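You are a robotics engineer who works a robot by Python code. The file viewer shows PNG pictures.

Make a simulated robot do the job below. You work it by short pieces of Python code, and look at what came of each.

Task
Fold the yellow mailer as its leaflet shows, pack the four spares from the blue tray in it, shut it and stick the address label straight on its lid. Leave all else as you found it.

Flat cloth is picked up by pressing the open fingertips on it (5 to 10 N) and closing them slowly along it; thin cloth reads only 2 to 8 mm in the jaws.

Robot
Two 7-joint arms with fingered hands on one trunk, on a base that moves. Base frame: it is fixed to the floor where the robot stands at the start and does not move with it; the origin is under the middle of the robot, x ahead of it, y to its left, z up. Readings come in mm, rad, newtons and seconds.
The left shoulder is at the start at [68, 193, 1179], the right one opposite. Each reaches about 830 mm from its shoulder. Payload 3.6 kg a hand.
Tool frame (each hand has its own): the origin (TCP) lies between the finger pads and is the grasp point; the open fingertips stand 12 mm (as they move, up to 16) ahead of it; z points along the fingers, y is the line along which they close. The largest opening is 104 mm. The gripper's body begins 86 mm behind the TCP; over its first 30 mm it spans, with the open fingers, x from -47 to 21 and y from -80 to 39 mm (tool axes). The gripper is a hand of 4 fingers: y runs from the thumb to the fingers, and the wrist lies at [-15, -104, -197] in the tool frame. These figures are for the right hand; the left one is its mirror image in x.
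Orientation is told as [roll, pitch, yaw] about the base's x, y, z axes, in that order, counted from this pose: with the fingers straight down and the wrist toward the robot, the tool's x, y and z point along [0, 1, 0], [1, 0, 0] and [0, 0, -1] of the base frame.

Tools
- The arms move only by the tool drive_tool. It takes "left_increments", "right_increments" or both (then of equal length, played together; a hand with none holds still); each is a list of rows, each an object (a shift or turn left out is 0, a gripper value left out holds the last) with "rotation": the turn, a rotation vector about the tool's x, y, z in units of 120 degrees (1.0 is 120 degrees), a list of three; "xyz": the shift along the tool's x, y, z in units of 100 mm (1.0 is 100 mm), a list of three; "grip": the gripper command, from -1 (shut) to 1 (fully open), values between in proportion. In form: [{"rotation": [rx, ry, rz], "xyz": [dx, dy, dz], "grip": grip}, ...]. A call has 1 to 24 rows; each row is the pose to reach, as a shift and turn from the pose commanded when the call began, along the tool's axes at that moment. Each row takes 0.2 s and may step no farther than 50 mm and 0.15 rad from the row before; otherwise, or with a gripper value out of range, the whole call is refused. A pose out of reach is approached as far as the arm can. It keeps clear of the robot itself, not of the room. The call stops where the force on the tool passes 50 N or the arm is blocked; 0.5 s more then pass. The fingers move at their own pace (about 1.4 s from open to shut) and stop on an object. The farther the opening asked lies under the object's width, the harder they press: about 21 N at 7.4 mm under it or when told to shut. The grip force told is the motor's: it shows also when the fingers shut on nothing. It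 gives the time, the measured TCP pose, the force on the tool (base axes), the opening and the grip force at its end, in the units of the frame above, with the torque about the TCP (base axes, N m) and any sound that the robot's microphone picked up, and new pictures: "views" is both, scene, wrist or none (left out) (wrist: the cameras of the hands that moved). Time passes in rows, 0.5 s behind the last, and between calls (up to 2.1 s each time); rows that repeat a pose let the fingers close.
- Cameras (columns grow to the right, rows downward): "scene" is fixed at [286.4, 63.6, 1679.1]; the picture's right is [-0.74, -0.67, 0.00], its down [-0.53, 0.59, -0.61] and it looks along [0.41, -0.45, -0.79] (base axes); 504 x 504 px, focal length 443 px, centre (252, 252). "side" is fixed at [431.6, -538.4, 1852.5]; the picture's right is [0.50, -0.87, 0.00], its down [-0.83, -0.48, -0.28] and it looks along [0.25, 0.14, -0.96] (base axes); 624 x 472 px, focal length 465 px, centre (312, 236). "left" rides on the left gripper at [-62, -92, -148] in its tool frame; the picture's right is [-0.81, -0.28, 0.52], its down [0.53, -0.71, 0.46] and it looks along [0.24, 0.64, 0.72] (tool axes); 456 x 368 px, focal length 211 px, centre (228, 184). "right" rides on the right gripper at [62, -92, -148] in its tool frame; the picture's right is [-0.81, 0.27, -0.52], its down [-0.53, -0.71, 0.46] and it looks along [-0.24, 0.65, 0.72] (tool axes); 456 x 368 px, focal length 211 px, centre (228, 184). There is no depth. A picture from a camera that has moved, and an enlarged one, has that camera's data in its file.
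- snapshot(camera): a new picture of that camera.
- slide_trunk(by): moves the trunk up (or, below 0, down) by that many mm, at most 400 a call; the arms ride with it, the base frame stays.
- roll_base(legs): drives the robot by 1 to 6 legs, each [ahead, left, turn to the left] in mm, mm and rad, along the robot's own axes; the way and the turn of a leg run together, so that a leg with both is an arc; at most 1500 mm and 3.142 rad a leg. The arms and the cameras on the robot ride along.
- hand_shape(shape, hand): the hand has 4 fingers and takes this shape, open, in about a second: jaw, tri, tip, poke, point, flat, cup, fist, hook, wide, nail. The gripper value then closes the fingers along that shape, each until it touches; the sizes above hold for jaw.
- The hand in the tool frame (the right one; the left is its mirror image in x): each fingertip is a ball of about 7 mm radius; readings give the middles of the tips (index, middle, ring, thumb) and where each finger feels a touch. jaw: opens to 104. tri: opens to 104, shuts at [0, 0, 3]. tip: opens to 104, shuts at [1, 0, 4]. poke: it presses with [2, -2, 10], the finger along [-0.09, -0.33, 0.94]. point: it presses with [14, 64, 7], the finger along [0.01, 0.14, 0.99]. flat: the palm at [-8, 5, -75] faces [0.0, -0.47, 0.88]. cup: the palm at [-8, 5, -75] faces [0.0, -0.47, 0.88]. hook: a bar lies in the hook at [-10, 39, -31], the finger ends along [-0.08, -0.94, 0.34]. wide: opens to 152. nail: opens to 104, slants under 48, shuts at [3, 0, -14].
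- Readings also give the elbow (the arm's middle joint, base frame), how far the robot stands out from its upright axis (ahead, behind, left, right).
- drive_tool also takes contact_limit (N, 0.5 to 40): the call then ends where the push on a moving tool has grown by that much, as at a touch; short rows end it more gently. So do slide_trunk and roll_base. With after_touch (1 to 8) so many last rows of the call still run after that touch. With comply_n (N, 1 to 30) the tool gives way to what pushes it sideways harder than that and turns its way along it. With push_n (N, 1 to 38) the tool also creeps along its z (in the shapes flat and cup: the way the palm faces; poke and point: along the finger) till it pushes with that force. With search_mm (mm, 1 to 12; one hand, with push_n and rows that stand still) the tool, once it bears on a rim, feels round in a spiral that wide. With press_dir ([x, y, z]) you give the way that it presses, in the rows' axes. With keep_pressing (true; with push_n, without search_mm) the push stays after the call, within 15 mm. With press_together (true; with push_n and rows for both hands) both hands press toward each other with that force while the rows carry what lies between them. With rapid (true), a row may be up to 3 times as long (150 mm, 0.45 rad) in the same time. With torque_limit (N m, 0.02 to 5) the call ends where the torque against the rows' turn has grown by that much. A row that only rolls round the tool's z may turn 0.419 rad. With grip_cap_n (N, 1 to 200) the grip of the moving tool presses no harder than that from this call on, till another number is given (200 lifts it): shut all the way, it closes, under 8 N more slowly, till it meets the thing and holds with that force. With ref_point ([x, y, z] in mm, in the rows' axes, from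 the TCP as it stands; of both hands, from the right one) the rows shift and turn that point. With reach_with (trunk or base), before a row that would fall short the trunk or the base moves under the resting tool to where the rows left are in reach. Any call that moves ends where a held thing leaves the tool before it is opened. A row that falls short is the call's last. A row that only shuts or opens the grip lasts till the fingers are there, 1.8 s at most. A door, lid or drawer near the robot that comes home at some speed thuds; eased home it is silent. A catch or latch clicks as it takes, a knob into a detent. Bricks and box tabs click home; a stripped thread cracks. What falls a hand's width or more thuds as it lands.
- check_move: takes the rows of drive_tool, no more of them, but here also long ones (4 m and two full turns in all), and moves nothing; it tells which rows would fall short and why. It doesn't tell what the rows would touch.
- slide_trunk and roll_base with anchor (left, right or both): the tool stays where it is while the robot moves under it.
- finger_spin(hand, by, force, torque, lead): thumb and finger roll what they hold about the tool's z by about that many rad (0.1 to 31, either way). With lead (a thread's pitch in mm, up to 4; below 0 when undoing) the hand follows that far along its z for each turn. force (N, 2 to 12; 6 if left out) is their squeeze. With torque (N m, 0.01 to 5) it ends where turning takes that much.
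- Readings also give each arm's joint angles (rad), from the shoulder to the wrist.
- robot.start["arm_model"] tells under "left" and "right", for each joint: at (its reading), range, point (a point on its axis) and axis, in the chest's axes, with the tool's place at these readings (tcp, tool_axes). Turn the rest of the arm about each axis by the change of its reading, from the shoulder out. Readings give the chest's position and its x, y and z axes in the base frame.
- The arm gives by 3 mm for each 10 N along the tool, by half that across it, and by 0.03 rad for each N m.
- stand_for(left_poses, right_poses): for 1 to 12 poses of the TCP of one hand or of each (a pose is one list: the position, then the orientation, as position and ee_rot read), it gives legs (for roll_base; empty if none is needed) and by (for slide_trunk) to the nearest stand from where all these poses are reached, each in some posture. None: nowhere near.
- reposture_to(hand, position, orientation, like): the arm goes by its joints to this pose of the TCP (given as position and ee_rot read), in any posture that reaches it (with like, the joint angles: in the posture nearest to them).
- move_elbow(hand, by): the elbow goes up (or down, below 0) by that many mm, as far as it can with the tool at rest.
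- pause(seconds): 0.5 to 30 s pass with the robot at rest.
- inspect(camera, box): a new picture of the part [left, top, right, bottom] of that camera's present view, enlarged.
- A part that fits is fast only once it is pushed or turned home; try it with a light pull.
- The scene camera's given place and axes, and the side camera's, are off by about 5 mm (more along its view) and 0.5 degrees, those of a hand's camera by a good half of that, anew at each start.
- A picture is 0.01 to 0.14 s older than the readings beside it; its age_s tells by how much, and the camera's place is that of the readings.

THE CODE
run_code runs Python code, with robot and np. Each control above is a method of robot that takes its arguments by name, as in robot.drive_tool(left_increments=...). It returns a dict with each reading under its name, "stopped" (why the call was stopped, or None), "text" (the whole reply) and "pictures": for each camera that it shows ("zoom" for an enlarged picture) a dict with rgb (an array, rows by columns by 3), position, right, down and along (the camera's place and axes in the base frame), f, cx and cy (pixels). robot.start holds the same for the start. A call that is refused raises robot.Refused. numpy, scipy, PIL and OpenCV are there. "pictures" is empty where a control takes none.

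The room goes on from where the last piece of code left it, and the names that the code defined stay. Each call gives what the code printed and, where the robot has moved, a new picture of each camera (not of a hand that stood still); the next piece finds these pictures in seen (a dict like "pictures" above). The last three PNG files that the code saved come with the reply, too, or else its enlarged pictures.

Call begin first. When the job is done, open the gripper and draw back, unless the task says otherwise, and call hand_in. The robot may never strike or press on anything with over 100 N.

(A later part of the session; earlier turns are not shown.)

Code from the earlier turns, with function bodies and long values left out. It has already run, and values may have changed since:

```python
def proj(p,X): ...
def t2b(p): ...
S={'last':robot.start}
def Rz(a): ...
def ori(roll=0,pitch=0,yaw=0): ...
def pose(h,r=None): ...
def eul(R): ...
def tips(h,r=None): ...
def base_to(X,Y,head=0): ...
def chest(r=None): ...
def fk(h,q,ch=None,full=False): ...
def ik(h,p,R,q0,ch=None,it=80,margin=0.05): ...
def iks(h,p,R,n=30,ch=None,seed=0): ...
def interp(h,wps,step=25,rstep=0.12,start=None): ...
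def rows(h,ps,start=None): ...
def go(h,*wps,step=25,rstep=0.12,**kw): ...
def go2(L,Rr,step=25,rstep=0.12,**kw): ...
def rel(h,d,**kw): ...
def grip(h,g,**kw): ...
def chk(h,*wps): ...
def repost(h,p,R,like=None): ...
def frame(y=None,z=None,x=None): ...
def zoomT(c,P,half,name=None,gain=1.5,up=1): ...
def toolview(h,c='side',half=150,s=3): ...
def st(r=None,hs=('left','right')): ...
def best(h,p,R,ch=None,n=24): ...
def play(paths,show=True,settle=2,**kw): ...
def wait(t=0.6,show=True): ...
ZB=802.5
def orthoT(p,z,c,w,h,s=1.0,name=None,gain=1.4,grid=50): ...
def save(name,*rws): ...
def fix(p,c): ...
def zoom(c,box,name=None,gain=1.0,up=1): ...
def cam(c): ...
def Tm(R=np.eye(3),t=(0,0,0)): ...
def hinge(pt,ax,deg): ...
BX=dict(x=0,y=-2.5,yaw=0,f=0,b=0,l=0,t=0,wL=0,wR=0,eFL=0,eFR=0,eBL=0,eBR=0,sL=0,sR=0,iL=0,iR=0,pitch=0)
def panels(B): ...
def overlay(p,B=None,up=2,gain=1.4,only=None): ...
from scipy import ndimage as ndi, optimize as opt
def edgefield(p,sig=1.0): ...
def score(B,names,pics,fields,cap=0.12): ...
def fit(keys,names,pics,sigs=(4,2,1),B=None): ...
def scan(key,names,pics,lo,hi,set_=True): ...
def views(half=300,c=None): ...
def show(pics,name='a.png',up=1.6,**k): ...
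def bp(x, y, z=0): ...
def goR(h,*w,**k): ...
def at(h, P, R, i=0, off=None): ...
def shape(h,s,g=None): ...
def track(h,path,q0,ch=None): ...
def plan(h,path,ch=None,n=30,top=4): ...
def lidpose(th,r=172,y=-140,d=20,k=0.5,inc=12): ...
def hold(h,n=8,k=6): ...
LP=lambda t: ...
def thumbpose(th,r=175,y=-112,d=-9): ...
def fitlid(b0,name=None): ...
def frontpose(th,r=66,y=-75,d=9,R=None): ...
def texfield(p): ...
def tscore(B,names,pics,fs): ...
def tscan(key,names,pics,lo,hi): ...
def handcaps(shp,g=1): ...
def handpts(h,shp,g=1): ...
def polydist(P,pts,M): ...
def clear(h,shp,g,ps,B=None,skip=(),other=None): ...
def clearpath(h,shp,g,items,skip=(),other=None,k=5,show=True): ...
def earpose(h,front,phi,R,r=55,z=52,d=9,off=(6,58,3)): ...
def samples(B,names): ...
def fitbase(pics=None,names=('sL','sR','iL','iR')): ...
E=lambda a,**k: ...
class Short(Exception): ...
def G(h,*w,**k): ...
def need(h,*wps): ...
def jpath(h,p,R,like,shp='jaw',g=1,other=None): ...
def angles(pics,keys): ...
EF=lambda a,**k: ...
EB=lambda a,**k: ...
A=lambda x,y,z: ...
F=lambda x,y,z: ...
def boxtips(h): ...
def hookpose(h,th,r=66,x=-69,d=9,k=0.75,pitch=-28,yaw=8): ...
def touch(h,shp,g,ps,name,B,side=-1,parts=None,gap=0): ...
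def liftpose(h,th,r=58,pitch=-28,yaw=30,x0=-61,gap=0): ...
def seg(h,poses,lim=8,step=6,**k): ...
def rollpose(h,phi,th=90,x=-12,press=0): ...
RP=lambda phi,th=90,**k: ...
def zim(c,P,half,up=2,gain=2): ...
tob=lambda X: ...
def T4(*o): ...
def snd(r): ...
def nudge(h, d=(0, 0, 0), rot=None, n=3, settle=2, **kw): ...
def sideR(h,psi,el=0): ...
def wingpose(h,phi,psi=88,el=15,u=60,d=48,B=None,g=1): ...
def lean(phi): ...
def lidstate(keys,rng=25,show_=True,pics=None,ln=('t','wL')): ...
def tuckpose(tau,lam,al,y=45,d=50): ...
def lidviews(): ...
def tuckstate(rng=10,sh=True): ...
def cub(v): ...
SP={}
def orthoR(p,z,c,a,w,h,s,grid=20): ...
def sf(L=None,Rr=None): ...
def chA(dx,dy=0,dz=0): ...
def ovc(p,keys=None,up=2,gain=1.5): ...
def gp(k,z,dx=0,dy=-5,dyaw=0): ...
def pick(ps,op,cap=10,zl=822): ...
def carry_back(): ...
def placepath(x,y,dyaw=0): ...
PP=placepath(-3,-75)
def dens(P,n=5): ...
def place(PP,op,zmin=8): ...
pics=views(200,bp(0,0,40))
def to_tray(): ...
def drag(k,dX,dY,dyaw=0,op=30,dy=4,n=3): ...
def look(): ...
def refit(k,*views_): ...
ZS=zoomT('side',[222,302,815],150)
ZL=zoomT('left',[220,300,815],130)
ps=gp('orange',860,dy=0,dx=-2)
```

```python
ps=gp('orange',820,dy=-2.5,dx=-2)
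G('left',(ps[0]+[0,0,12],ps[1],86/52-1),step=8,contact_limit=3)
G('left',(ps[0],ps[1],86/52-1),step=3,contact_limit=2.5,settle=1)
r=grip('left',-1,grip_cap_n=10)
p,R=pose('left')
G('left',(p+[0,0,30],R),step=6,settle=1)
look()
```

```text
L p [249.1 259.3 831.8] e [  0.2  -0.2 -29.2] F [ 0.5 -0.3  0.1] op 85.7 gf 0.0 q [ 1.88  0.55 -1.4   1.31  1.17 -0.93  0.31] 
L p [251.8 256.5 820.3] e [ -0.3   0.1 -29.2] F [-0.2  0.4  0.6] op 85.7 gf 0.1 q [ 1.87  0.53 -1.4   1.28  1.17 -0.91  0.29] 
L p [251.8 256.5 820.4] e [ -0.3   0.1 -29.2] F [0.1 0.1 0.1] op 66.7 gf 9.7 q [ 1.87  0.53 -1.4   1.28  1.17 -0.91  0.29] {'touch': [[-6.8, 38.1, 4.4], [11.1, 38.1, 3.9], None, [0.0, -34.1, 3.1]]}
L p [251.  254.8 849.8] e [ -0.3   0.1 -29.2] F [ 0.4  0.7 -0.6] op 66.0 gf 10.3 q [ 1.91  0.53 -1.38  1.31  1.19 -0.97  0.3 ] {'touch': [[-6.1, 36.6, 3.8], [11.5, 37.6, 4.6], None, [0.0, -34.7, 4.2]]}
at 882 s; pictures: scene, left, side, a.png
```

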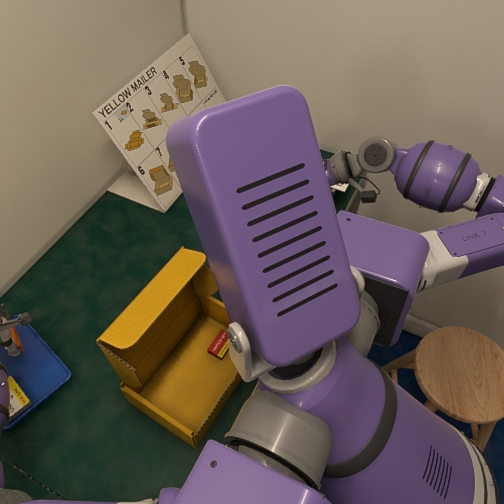

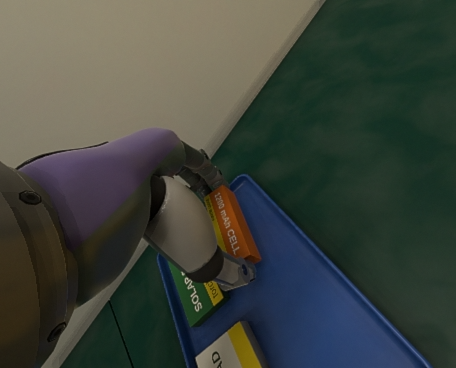

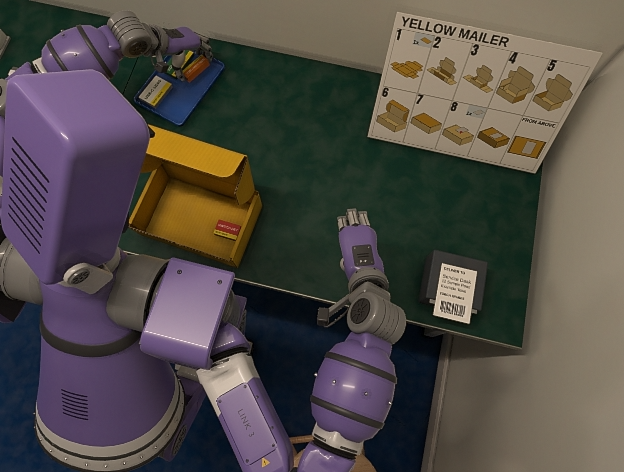

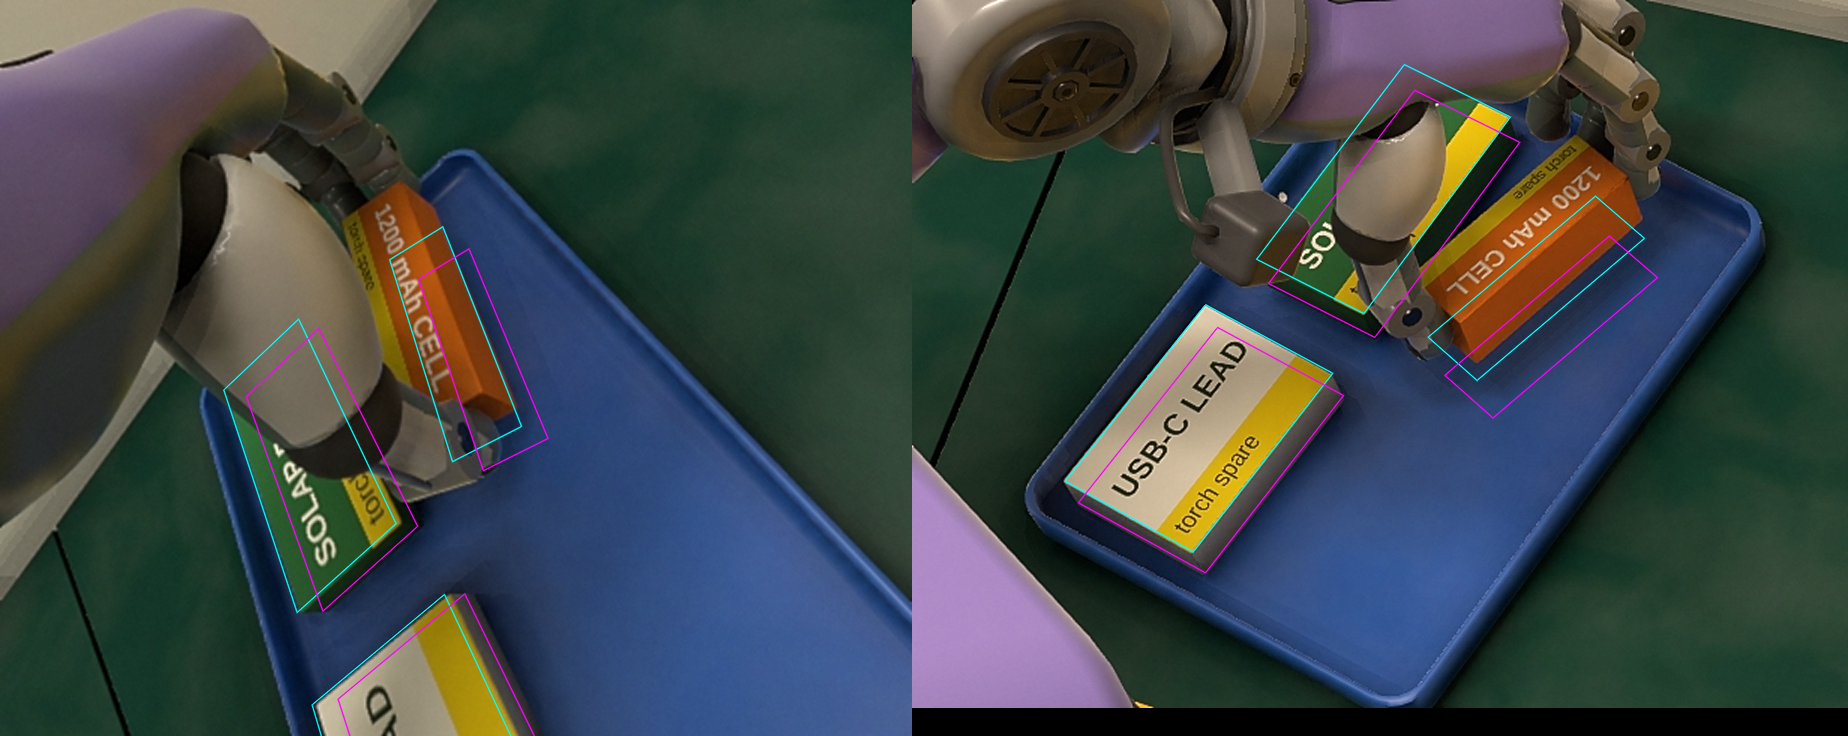

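```python
del SP['orange']
def placepath(x,y,dyaw=0):
    R=Rz(BX['yaw'])@ori(0,0,dyaw)
    return [(np.array([-215,390,950.]),R),(bp(-85,170,125),R),(bp(-60,y,115),R),(bp(x-8,y,95),R),(bp(x-2,y,60),R),(bp(x,y,28),R)]
carry_back()
PP=placepath(-2,-27)
o=clearpath('left','jaw',84/52-1,[(a,{}) for a in dens([pose('left')]+PP)],k=8)
assert o[0][1][0]>5
place(PP,84)
G('left',PP[1],PP[0],step=22)
pics=views(200,bp(0,0,40)); show(pics,'a.png',up=1.5,only=['f','sL','sR','wL','wR'])
```

```text
L p [111.3 399.5 941.5] e [  0.1   0.1 -10. ] F [ 0.1  0.1 -0.4] op 67.5 gf 10.6 q [ 2.02  1.16 -1.31  2.06  1.17 -1.25  0.76] {'touch': [[-5.8, 38.4, 3.8], [10.2, 37.9, 4.4], None, [0.2, -33.9, 3.1]]}
base [-651.38  172.29    0.  ] -0.573914208546266 None
L p [-120.6  399.8  943.5] e [  0.    0.2 -10.4] F [ 0.7 -0.3 -0.3] op 68.7 gf 10.1 q [ 2.02  1.16 -1.31  2.06  1.17 -1.25  0.76] {'touch': [[-6.0, 37.2, 4.2], [11.2, 37.7, 4.2], None, [-0.1, -34.8, 2.2]]}
   f:14(T2@18) base:16(M2@29) table:19(M2@29) b:28(M2@29) l:31(M0@29) sL:32(M2@11) iL:32(I2@11) eFL:37(I2@11)
L p [-182.5  109.3  915.8] e [ 0.2 -0.2 -5. ] F [ 0.6 -0.5 -1.3] op 68.0 gf 9.8 q [ 2.05  0.27 -1.44  2.03  0.88 -1.74  1.57] {'touch': [[-6.1, 37.6, 3.9], [10.9, 36.9, 2.8], None, [-0.2, -34.9, 3.3]]}
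L p [-124.6  104.   830.1] e [-0.2  0.2 -4.9] F [ 0.1  0.9 -0.1] op 67.4 gf 9.9 q [ 1.92  0.26 -1.57  1.78  0.71 -1.48  1.47] {'touch': [[-6.1, 36.9, 3.6], [10.2, 37.1, 3.7], None, [-0.6, -34.8, 2.7]]}
L p [-123.3  103.6  818.8] e [-0.2  0.1 -4.9] F [0.1 0.2 0.7] op 67.1 gf 9.8 q [ 1.9   0.26 -1.57  1.77  0.69 -1.47  1.48] {'touch': [[-5.9, 37.2, 3.9], [10.3, 37.2, 3.4], None, [-0.6, -34.8, 2.8]]}
  stopped: stopped in row 8 (left hand): the force on the tool changed by as much as was asked; the commanded pose now lies on the row's line, as far along as the tool got 
L p [-124.3  104.5  819.5] e [-0.2  0.2 -4.9] F [-0.4  0.  -1.7] op 67.1 gf 10.3 q [ 1.9   0.26 -1.57  1.77  0.69 -1.48  1.48] {'touch': [[-6.3, 36.5, 3.8], [11.0, 37.1, 3.3], None, [0.7, -35.3, 2.0]]}
L p [-124.2  104.6  819.9] e [-0.2  0.2 -4.9] F [ 0.  -0.2 -0.1] op 84.3 gf 0.0 q [ 1.9   0.26 -1.57  1.77  0.69 -1.48  1.47] 
L p [-182.4  108.6  917.2] e [ 0.  -0.5 -4.9] F [0.1 0.1 0.1] op 84.3 gf 0.0 q [ 2.05  0.27 -1.44  2.03  0.88 -1.74  1.57] 
L p [-215.8  390.3  950.1] e [ 0.2  0.3 -5. ] F [-0.1  0.2 -0. ] op 84.3 gf 0.1 q [ 2.02  1.32 -1.24  2.44  1.16 -1.41  1.05]
at 909 s; pictures: scene, right, left, side, a.png
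```

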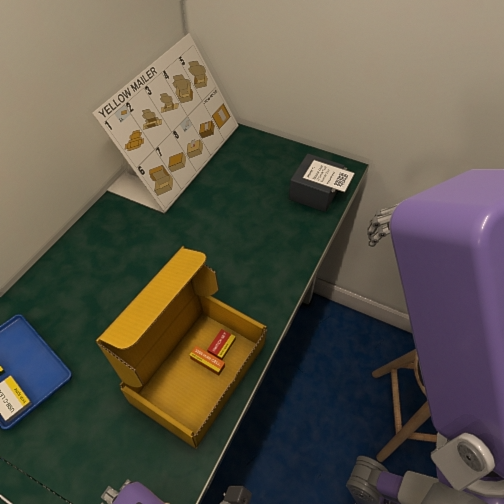

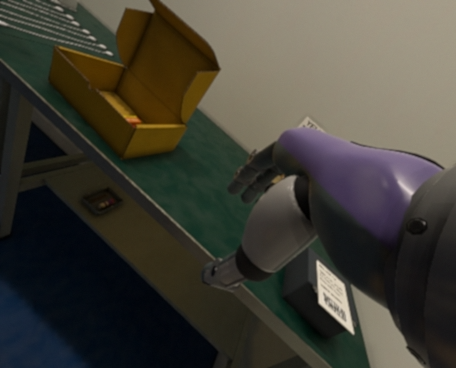

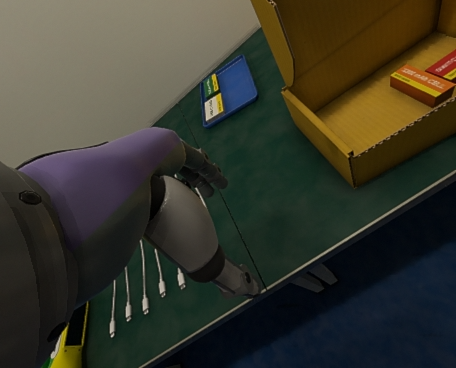

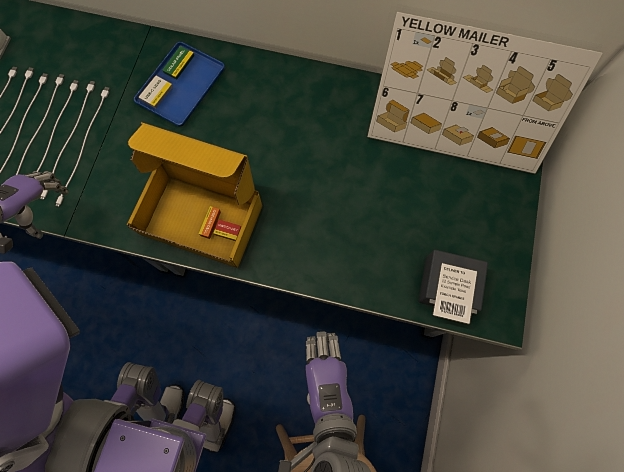

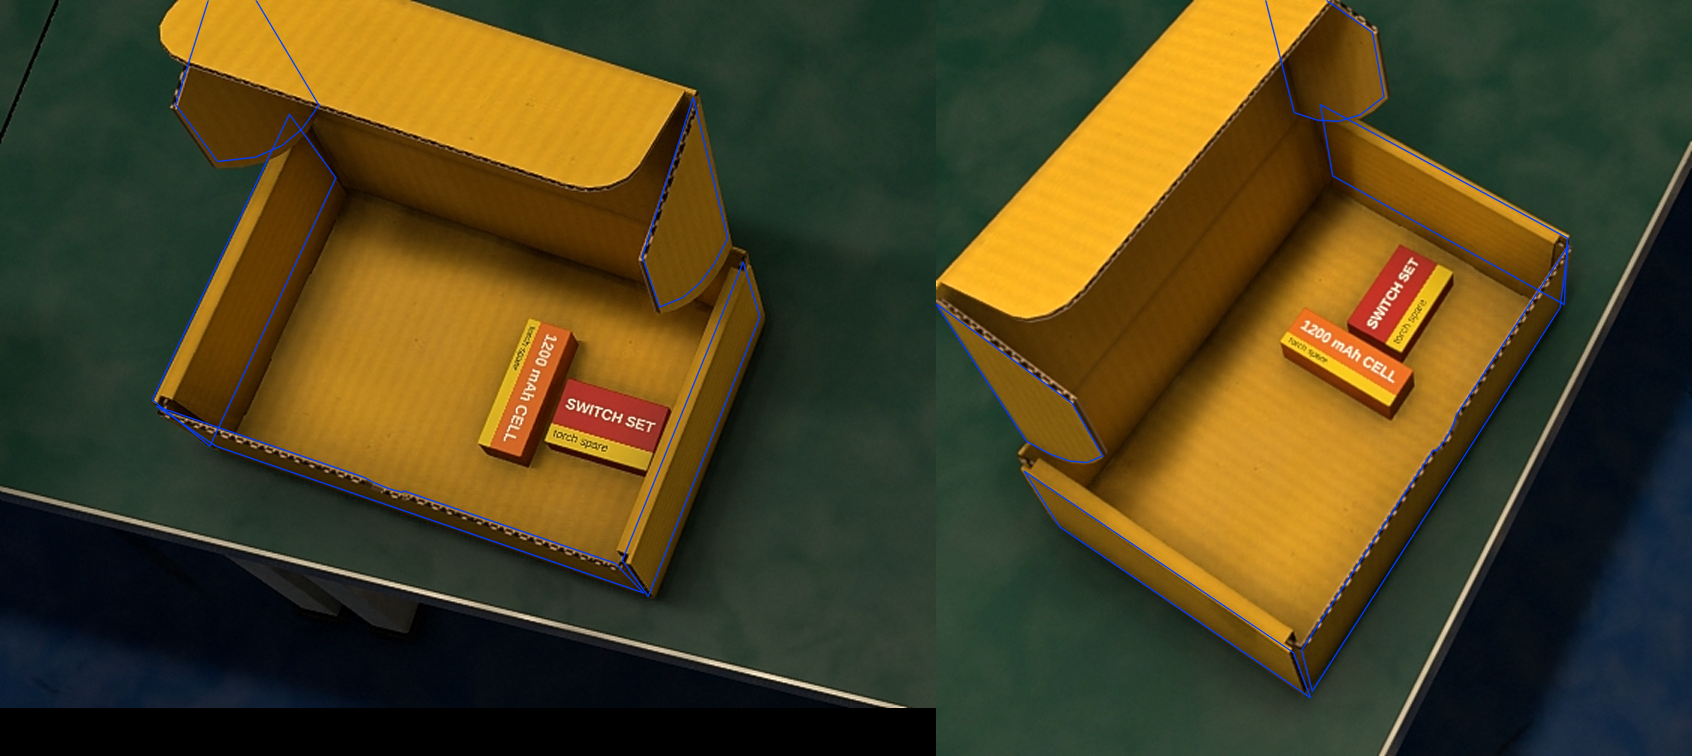

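```python
to_tray()
d=Rz(-15.5)@[-28,-52,0]
drag('green',d[0],d[1],0,op=40,dy=-5,n=4)
p,R=pose('left'); G('left',(p+[-60,50,40],R),settle=1)
ZS=zoomT('side',[222,302,815],150); ZL=zoomT('left',[220,300,815],130)
save('a.png',[ovc(ZL),ovc(ZS,up=1.5)])
```

```text
L p [-91.9 401.2 951. ] e [ 0.2  0.3 -9.7] F [0.5 0.1 0.1] op 84.3 gf 0.0 q [ 2.05  1.09 -1.31  1.94  1.19 -1.26  0.71] 
base [-428.29  171.8     0.  ] 0.28552248414996967 None
L p [128.2 406.6 950.2] e [ 0.1  0.2 -8.8] F [ 0.8  0.5 -0.8] op 84.3 gf 0.2 q [ 2.05  1.09 -1.31  1.94  1.19 -1.26  0.71] 
L p [279.8 316.5 836.9] e [  0.1  -0.1 -15.2] F [ 0.5  0.5 -0.1] op 39.7 gf 0.1 q [ 1.9   0.52 -1.36  1.15  1.1  -0.96  0.42] 
L p [279.1 316.1 830.5] e [  0.1  -0.1 -15.1] F [-0.3 -0.4  0.7] op 39.4 gf 0.0 q [ 1.89  0.52 -1.36  1.15  1.09 -0.95  0.42] {'touch': [None, None, None, [-4.0, -31.6, 12.5]]}
  stopped: stopped in row 5 (left hand): the force on the tool changed by as much as was asked; the commanded pose now lies on the row's line, as far along as the tool got 
L p [239.8 273.7 825.7] e [  0.1  -0.2 -15.1] F [1.4 0.5 4.2] op 40.6 gf 0.1 q [ 1.86  0.55 -1.38  1.38  0.95 -1.02  0.65] {'touch': [None, None, [31.4, 26.3, 8.1], None]}
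L p [237.9 273.5 869.3] e [ -0.1  -0.1 -15.1] F [ 0.1 -1.  -0.5] op 40.6 gf 0.2 q [ 1.92  0.56 -1.34  1.42  1.   -1.11  0.63] 
L p [179.7 325.8 906.1] e [ -0.1  -0.1 -15.1] F [ 0.   0.8 -0.5] op 40.6 gf 0.1 q [ 1.94  0.81 -1.3   1.74  1.07 -1.2   0.68]
at 925 s; pictures: scene, right, left, side, a.png
```

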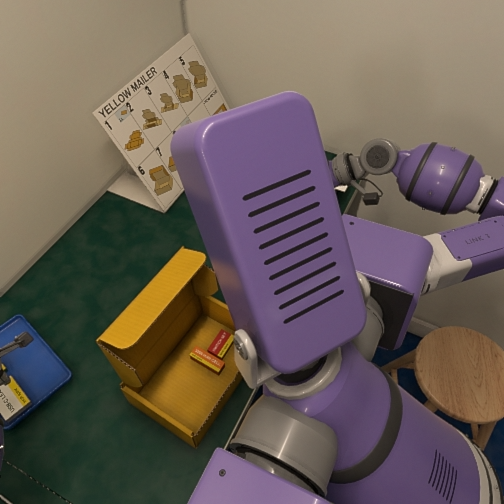

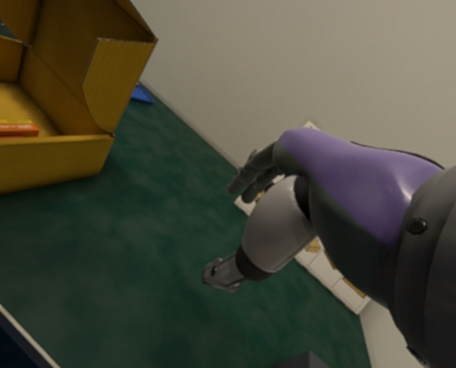

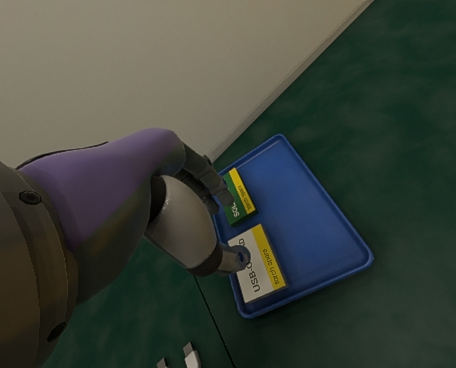

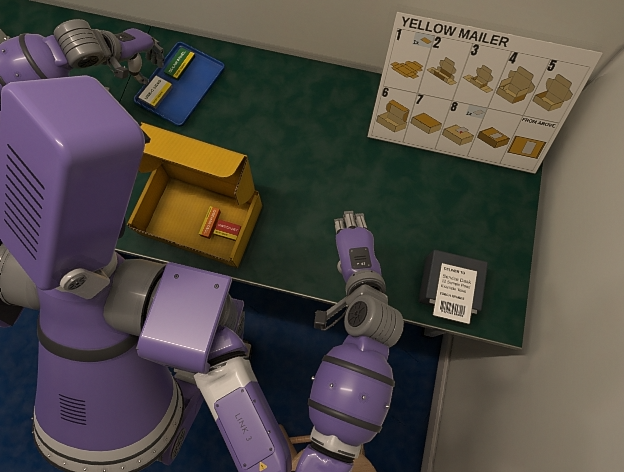

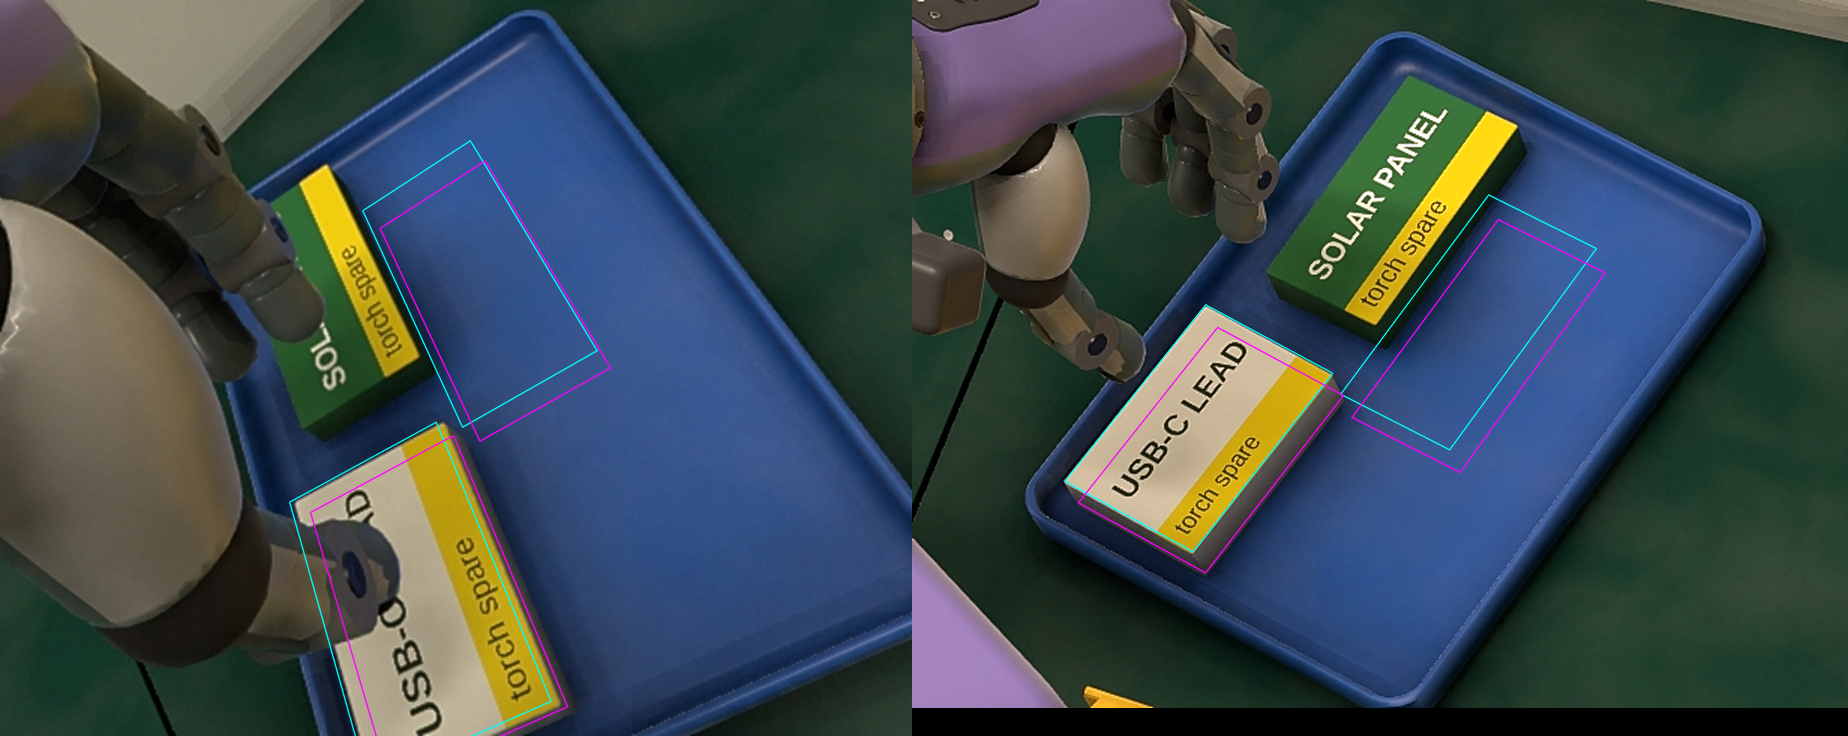

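```python
refit('green',(ZS,1.5,[912,0],{'A':(1409,75),'B':(1517,126),'C':(1375,326),'D':(1267,273),'c':(1387,349),'b':(1527,149)}),(ZL,2,[0,0],{'B':(330,165),'C':(419,356),'D':(303,426)}))
def tr(x,y,z): return Rz(-15.5)@[x,y,0]+[222,302,z]
shape('left','poke')
print(S['last']['left_fingertips'])
RP=ori(0,0,-15)
def pk(x,y,z): return at('left',tr(x,y,z),RP,i=0)
G('left',pk(50,59,860),pk(50,59,826),step=12,settle=2)
print([(Rz(15.5)@(t-[222,302,0])).round(1) for t in tips('left')])
look()
```

```text
green [278.  316.9 -13.7  85.2  41.5 804.   12.6] 1.19 tray [49.9 29.3  0. ]
[[-3.6, -10.3, -0.6], [9.1, -5.3, -44.2], [24.9, -7.9, -55.2], [-15.1, 12.3, -40.8]]
L p [295.4 345.4 825.5] e [ -0.1   0.2 -15.2] F [-0.   0.4  0.3] op 0.0 gf 0.1 q [ 1.87  0.5  -1.3   1.    1.16 -0.93  0.25] 
[array([ 46. ,  56.5, 828.5]), array([ 55.6,  70. , 872. ]), array([ 51.2,  86.4, 880.7]), array([ 71.6,  46.4, 866.3])]
at 931 s; pictures: scene, left, side, a.png
```

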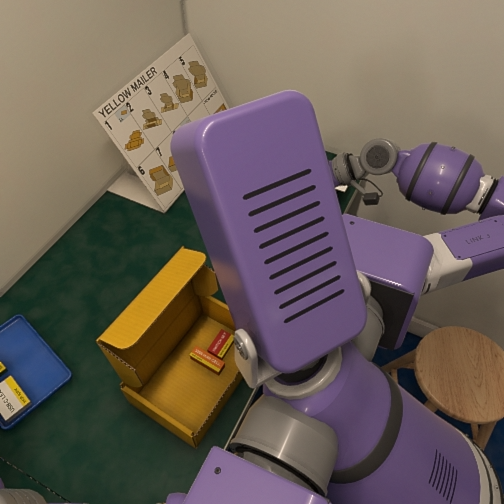

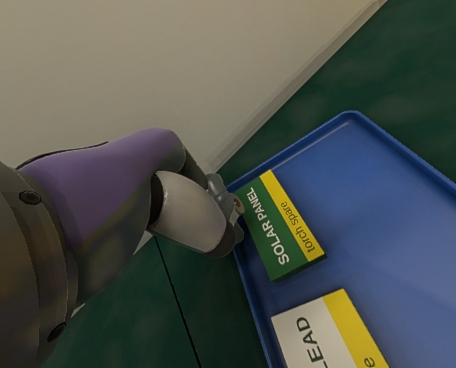

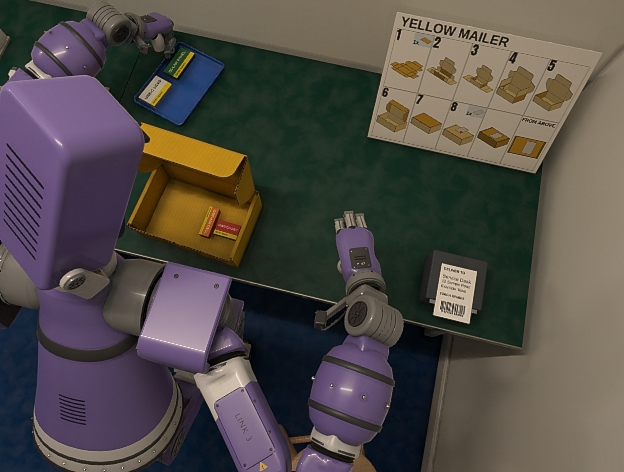

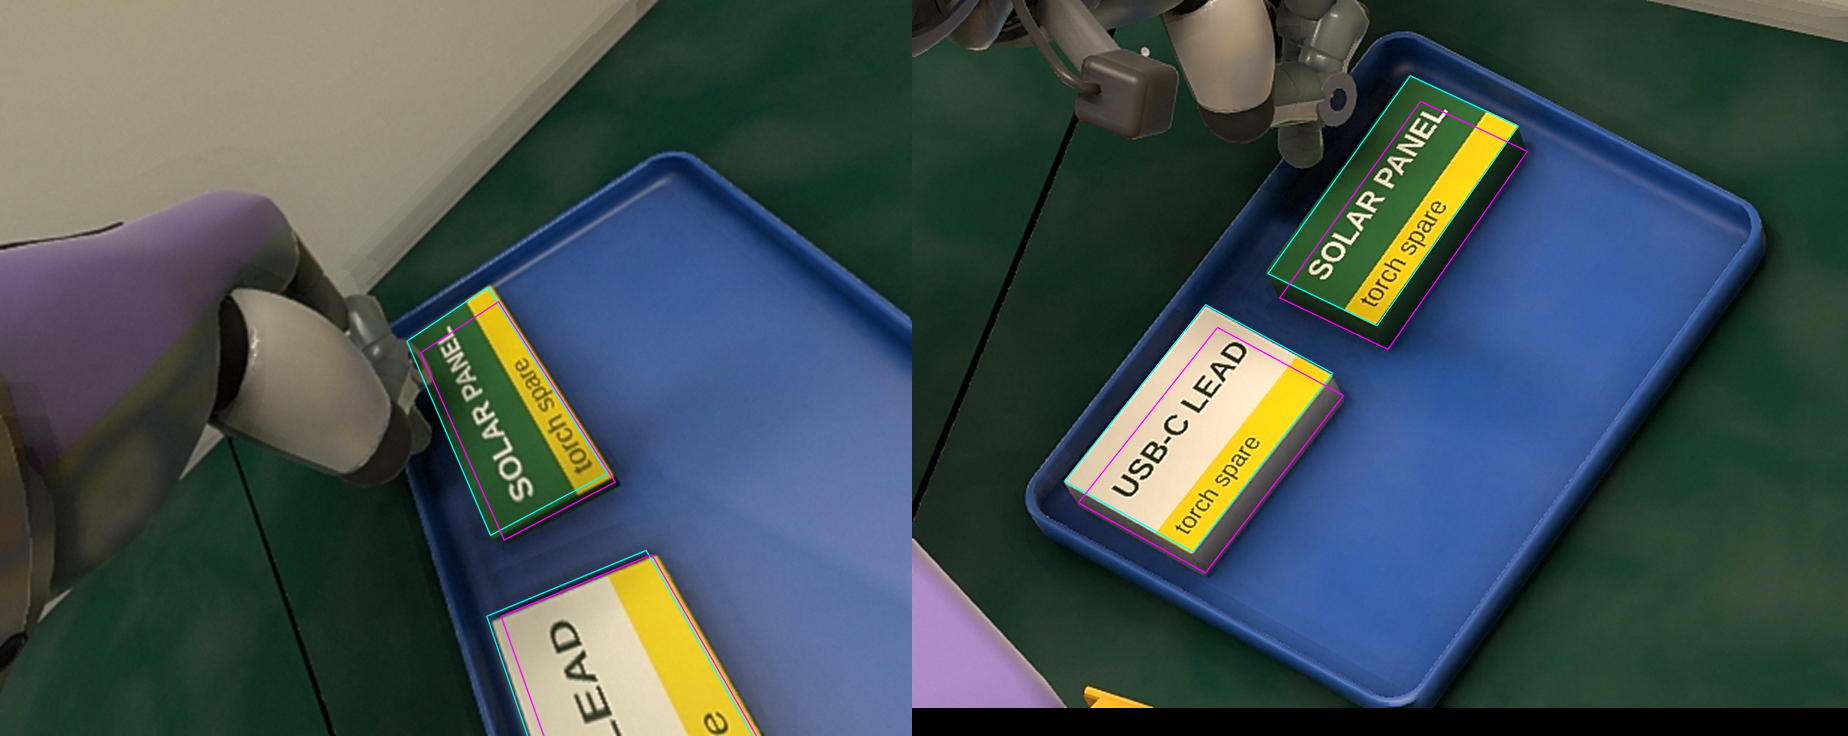

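```python
def ttip(): return (Rz(15.5)@(tips('left')[0]-[222,302,0])).round(1)
G('left',pk(56,58.5,824),step=4,settle=1); print(ttip())
G('left',pk(56,58.5,813.5),step=2,contact_limit=2.5,settle=1); print(ttip())
G('left',pk(41,6,813.5),step=4,contact_limit=3,settle=1); print(ttip())
ZS=zoomT('side',[222,302,815],150); ZL=zoomT('left',[240,290,815],130)
save('a.png',[ovc(ZL),ovc(ZS,up=1.5)])
```

```text
L p [305.7 345.2 823.4] e [ -0.2   0.3 -15.2] F [-0.6  0.3  0.3] op 0.0 gf 0.0 q [ 1.87  0.45 -1.29  0.91  1.18 -0.92  0.19] 
[ 56.   59.1 826.5]
L p [304.9 343.2 810.1] e [  0.2  -0.1 -14.7] F [0.3 0.6 0.5] op 0.0 gf 0.1 q [ 1.85  0.45 -1.3   0.9   1.15 -0.89  0.22] 
[ 55.8  56.9 813.1]
L p [279.9 298.1 811.2] e [  0.2  -0.2 -14.7] F [-0.2  0.3  2.6] op 0.0 gf 0.1 q [ 1.85  0.48 -1.36  1.13  1.03 -0.93  0.46] {'touch': [[-7.0, -6.6, 6.8], None, None, None]}
[ 46.7   7.6 812.4]
at 937 s; pictures: scene, left, side, a.png
```

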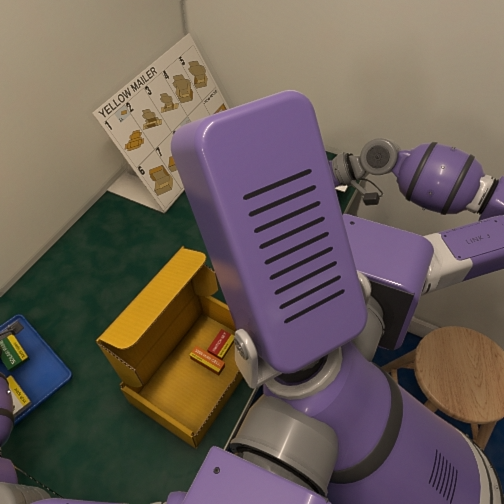

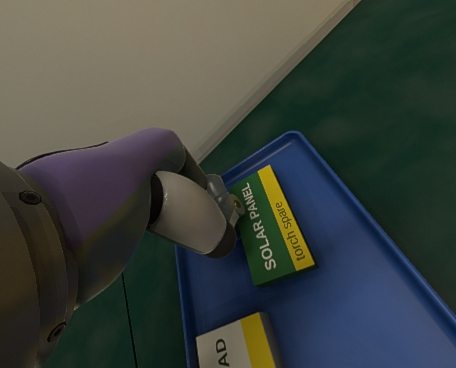

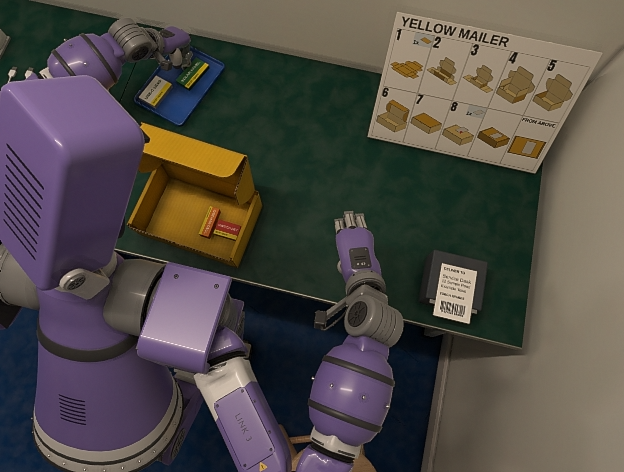

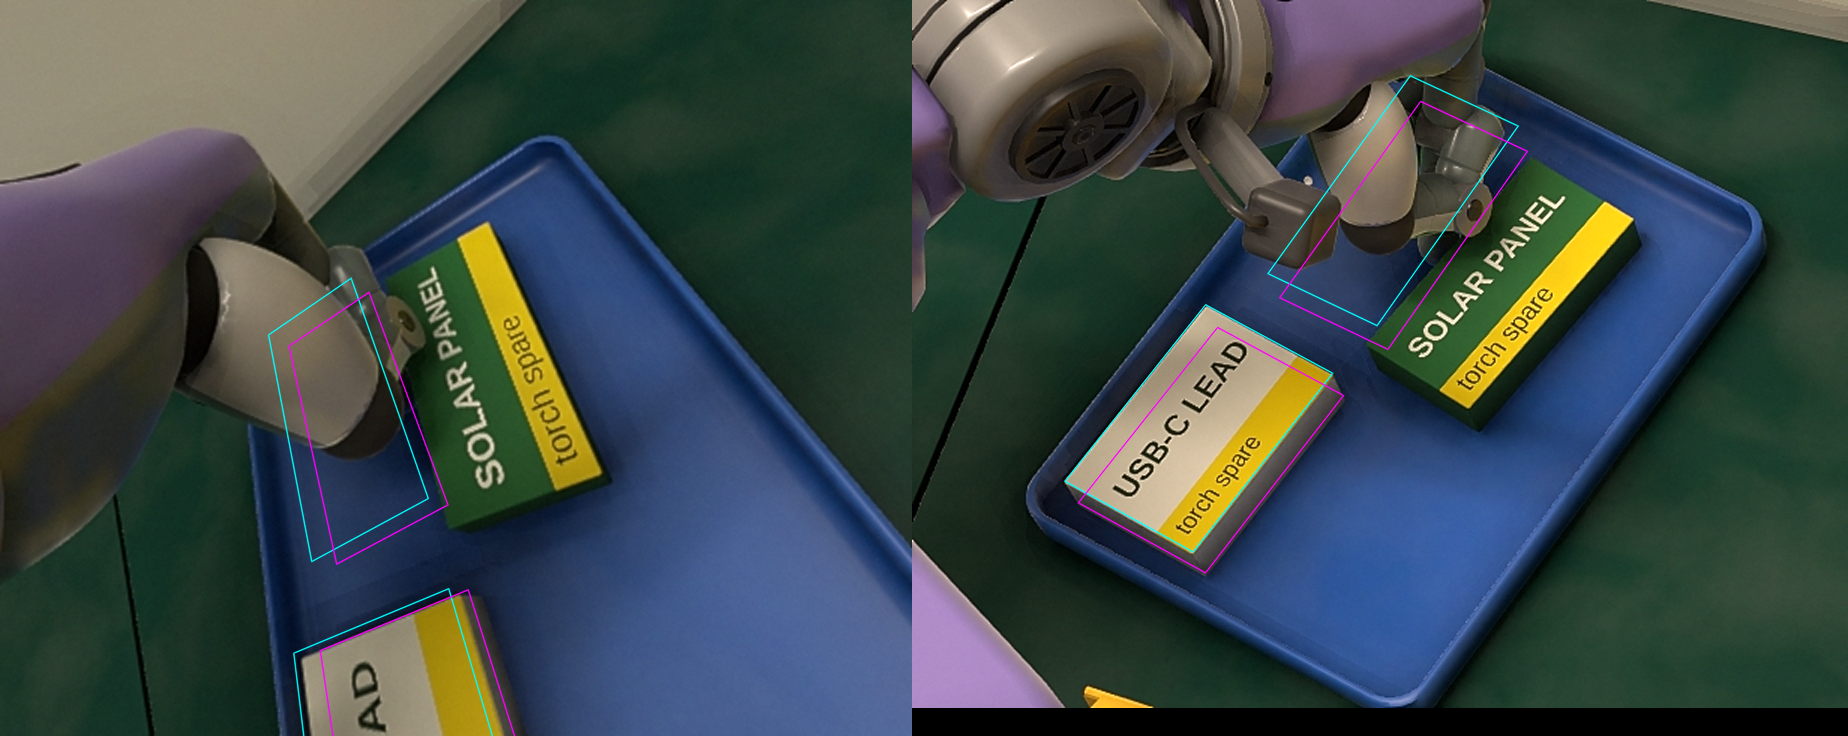

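```python
refit('green',(ZS,1.5,[912,0],{'A':(1532,158),'B':(1634,218),'C':(1468,408),'D':(1366,345),'c':(1479,431),'b':(1642,243)}),(ZL,2,[0,0],{'B':(490,221),'C':(602,474),'D':(448,528)}))
def totray(P): return Rz(15.5)@(np.array(P,float)-[222,302,0])
o=cub(SP['green']); far=totray((o['A']+o['B'])/2); near=totray((o['C']+o['D'])/2); print(far,near)
u=(near-far)/np.linalg.norm(near-far); s=far-u*9.5
t=ttip()
G('left',pk(t[0],t[1]+4,835),pk(s[0],s[1],835),pk(s[0],s[1],826),step=8,settle=1); print(ttip())
G('left',pk(s[0],s[1],814.5),step=2,contact_limit=2.5,settle=1); print(ttip())
e=s+u*30
G('left',pk(e[0],e[1],814.5),step=4,contact_limit=3,settle=1); print(ttip())
G('left',pk(e[0]+4,e[1],840),pk(-94,35,845),pk(-94,35,827),step=12,settle=2); print(ttip())
ZS=zoomT('side',[222,302,815],150); ZL=zoomT('left',[190,310,815],130)
save('a.png',[ovc(ZL),ovc(ZS,up=1.5)])
```

```text
green [256.2 273.1 -19.9  85.2  41.5 804.   12.6] 1.84 tray [ 40.7 -18.7   0. ]
[ 83.17 -22.03 816.59] [ -1.78 -15.44 816.59]
L p [314.5 256.1 824.1] e [ -0.2   0.2 -15.1] F [ 1.1  0.6 -0.1] op 0.0 gf 0.0 q [ 1.9   0.24 -1.32  0.78  1.09 -0.92  0.3 ] 
[ 89.1 -24.9 826.8]
L p [318.3 256.8 810.7] e [ -0.2   0.2 -15.1] F [-0.3 -0.4  0.4] op 0.0 gf 0.1 q [ 1.88  0.22 -1.31  0.72  1.1  -0.89  0.26] 
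[ 92.5 -23.3 813.4]
L p [289.5 268.9 813.8] e [  0.2  -0.2 -15.3] F [ 0.9 -0.1 -0.3] op 0.0 gf 0.0 q [ 1.87  0.38 -1.37  1.03  1.04 -0.93  0.45] 
[ 61.5 -19.3 816.3]
L p [154.3 363.3 820.1] e [  0.2  -0.1 -14.7] F [ 0.2  0.1 -0.5] op 0.0 gf 0.0 q [ 1.78  0.94 -1.38  1.82  0.93 -1.01  0.72] 
[-94.   35.4 822.7]
at 948 s; pictures: scene, left, side, a.png
```

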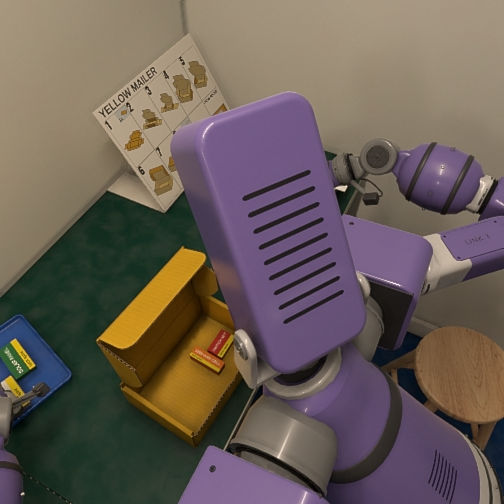

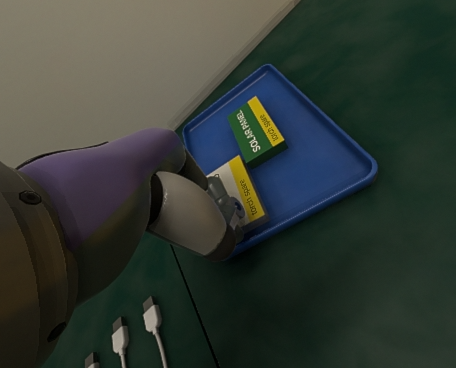

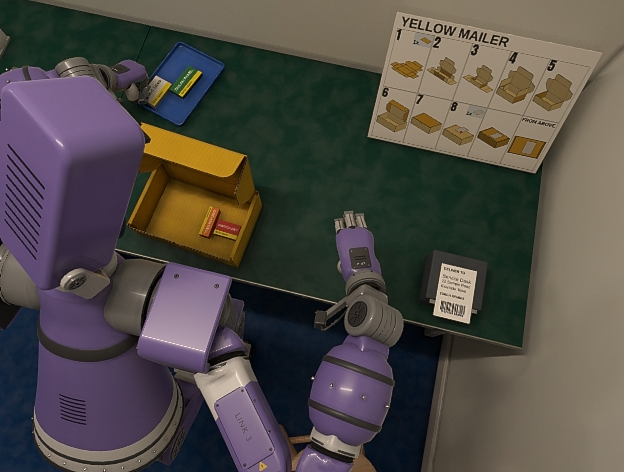

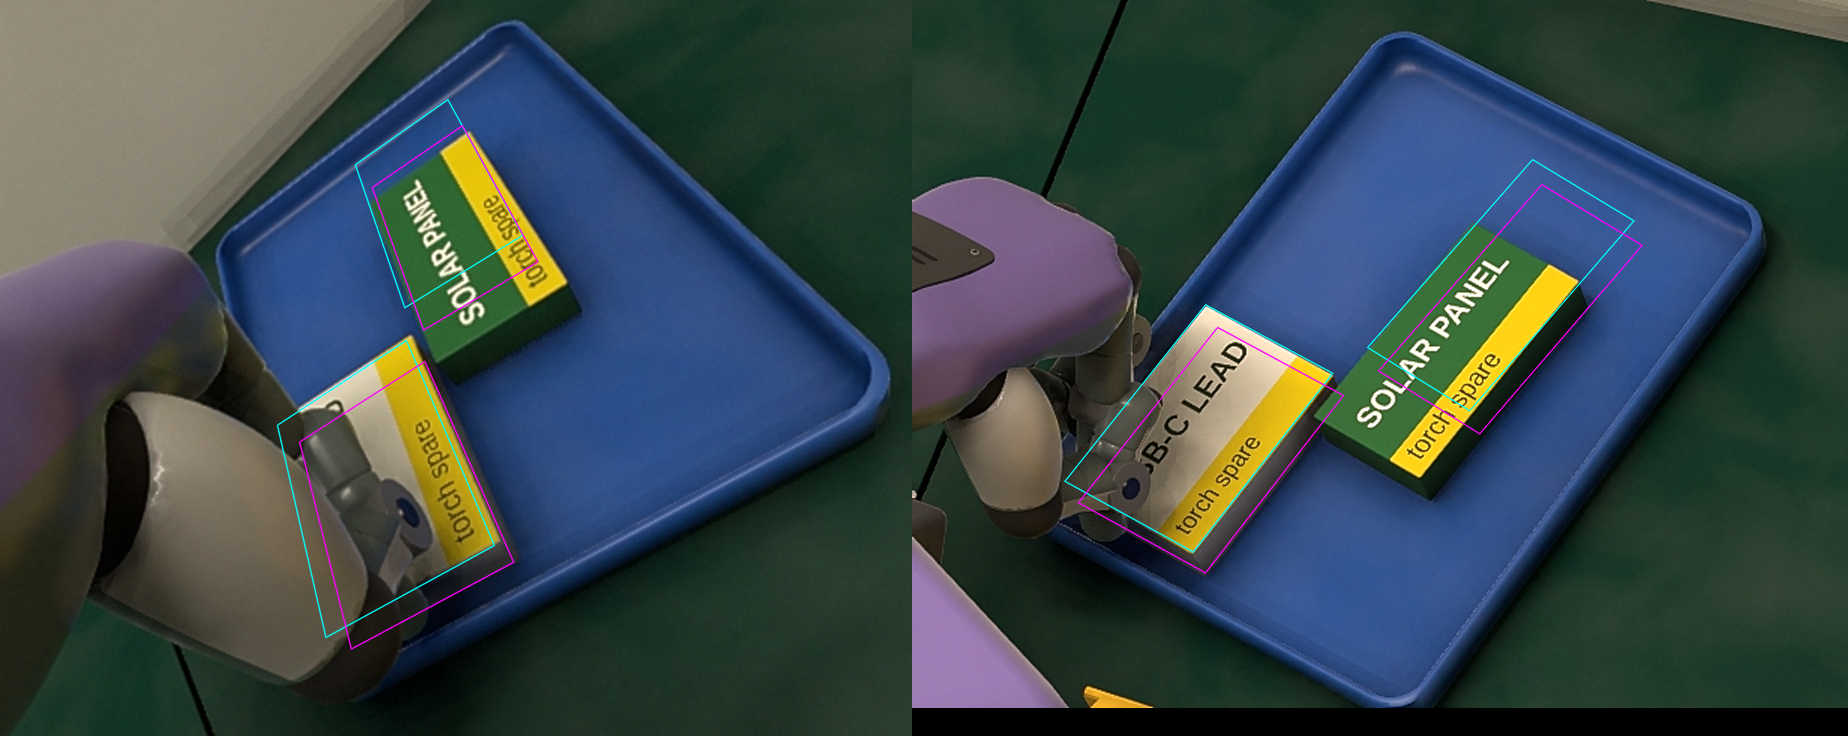

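```python
refit('green',(ZS,1.5,[912,0],{'A':(1478,226),'B':(1580,281),'C':(1421,478),'D':(1316,415),'c':(1432,501),'b':(1587,305)}),(ZL,2,[0,0],{'B':(469,131),'C':(567,285),'D':(437,363),'A':(374,197)}))
r=nudge('left',(0,0,-7),n=4,settle=1,contact_limit=3); print(ttip())
p,R=pose('left')
G('left',(p+Rz(-15.5)@[22,0,0],R),step=3,contact_limit=3,settle=1); print(ttip())
p,R=pose('left')
G('left',(p+[-3,0,25],R),(p+[10,0,90],R),step=12)
shape('left','jaw',0.9)
ZS=zoomT('side',[222,302,815],150); ZL=zoomT('left',[210,300,815],130)
save('a.png',[ovc(ZL),ovc(ZS,up=1.5)])
```

```text
green [229.2 281.1 -18.3  85.2  41.5 804.   12.6] 1.75 tray [ 12.5 -18.2   0. ]
L p [154.1 363.9 814.7] e [  0.2  -0.1 -14.7] F [ 0.1 -0.   0.4] op 0.0 gf 0.0 q [ 1.77  0.94 -1.38  1.81  0.92 -1.    0.73] 
[-91.6  37.3 815.6]
L p [175.7 356.7 816.2] e [  0.2  -0.1 -14.7] F [-0.1  0.9  0.8] op 0.0 gf 0.0 q [ 1.78  0.88 -1.37  1.72  0.94 -1.    0.69] 
[-71.   35.  818.5]
L p [186.3 358.5 906.1] e [  0.2  -0.1 -14.7] F [-0.3  0.2  0.1] op 0.0 gf 0.0 q [ 1.95  0.87 -1.31  1.71  1.1  -1.15  0.61]
at 956 s; pictures: scene, left, side, a.png
```

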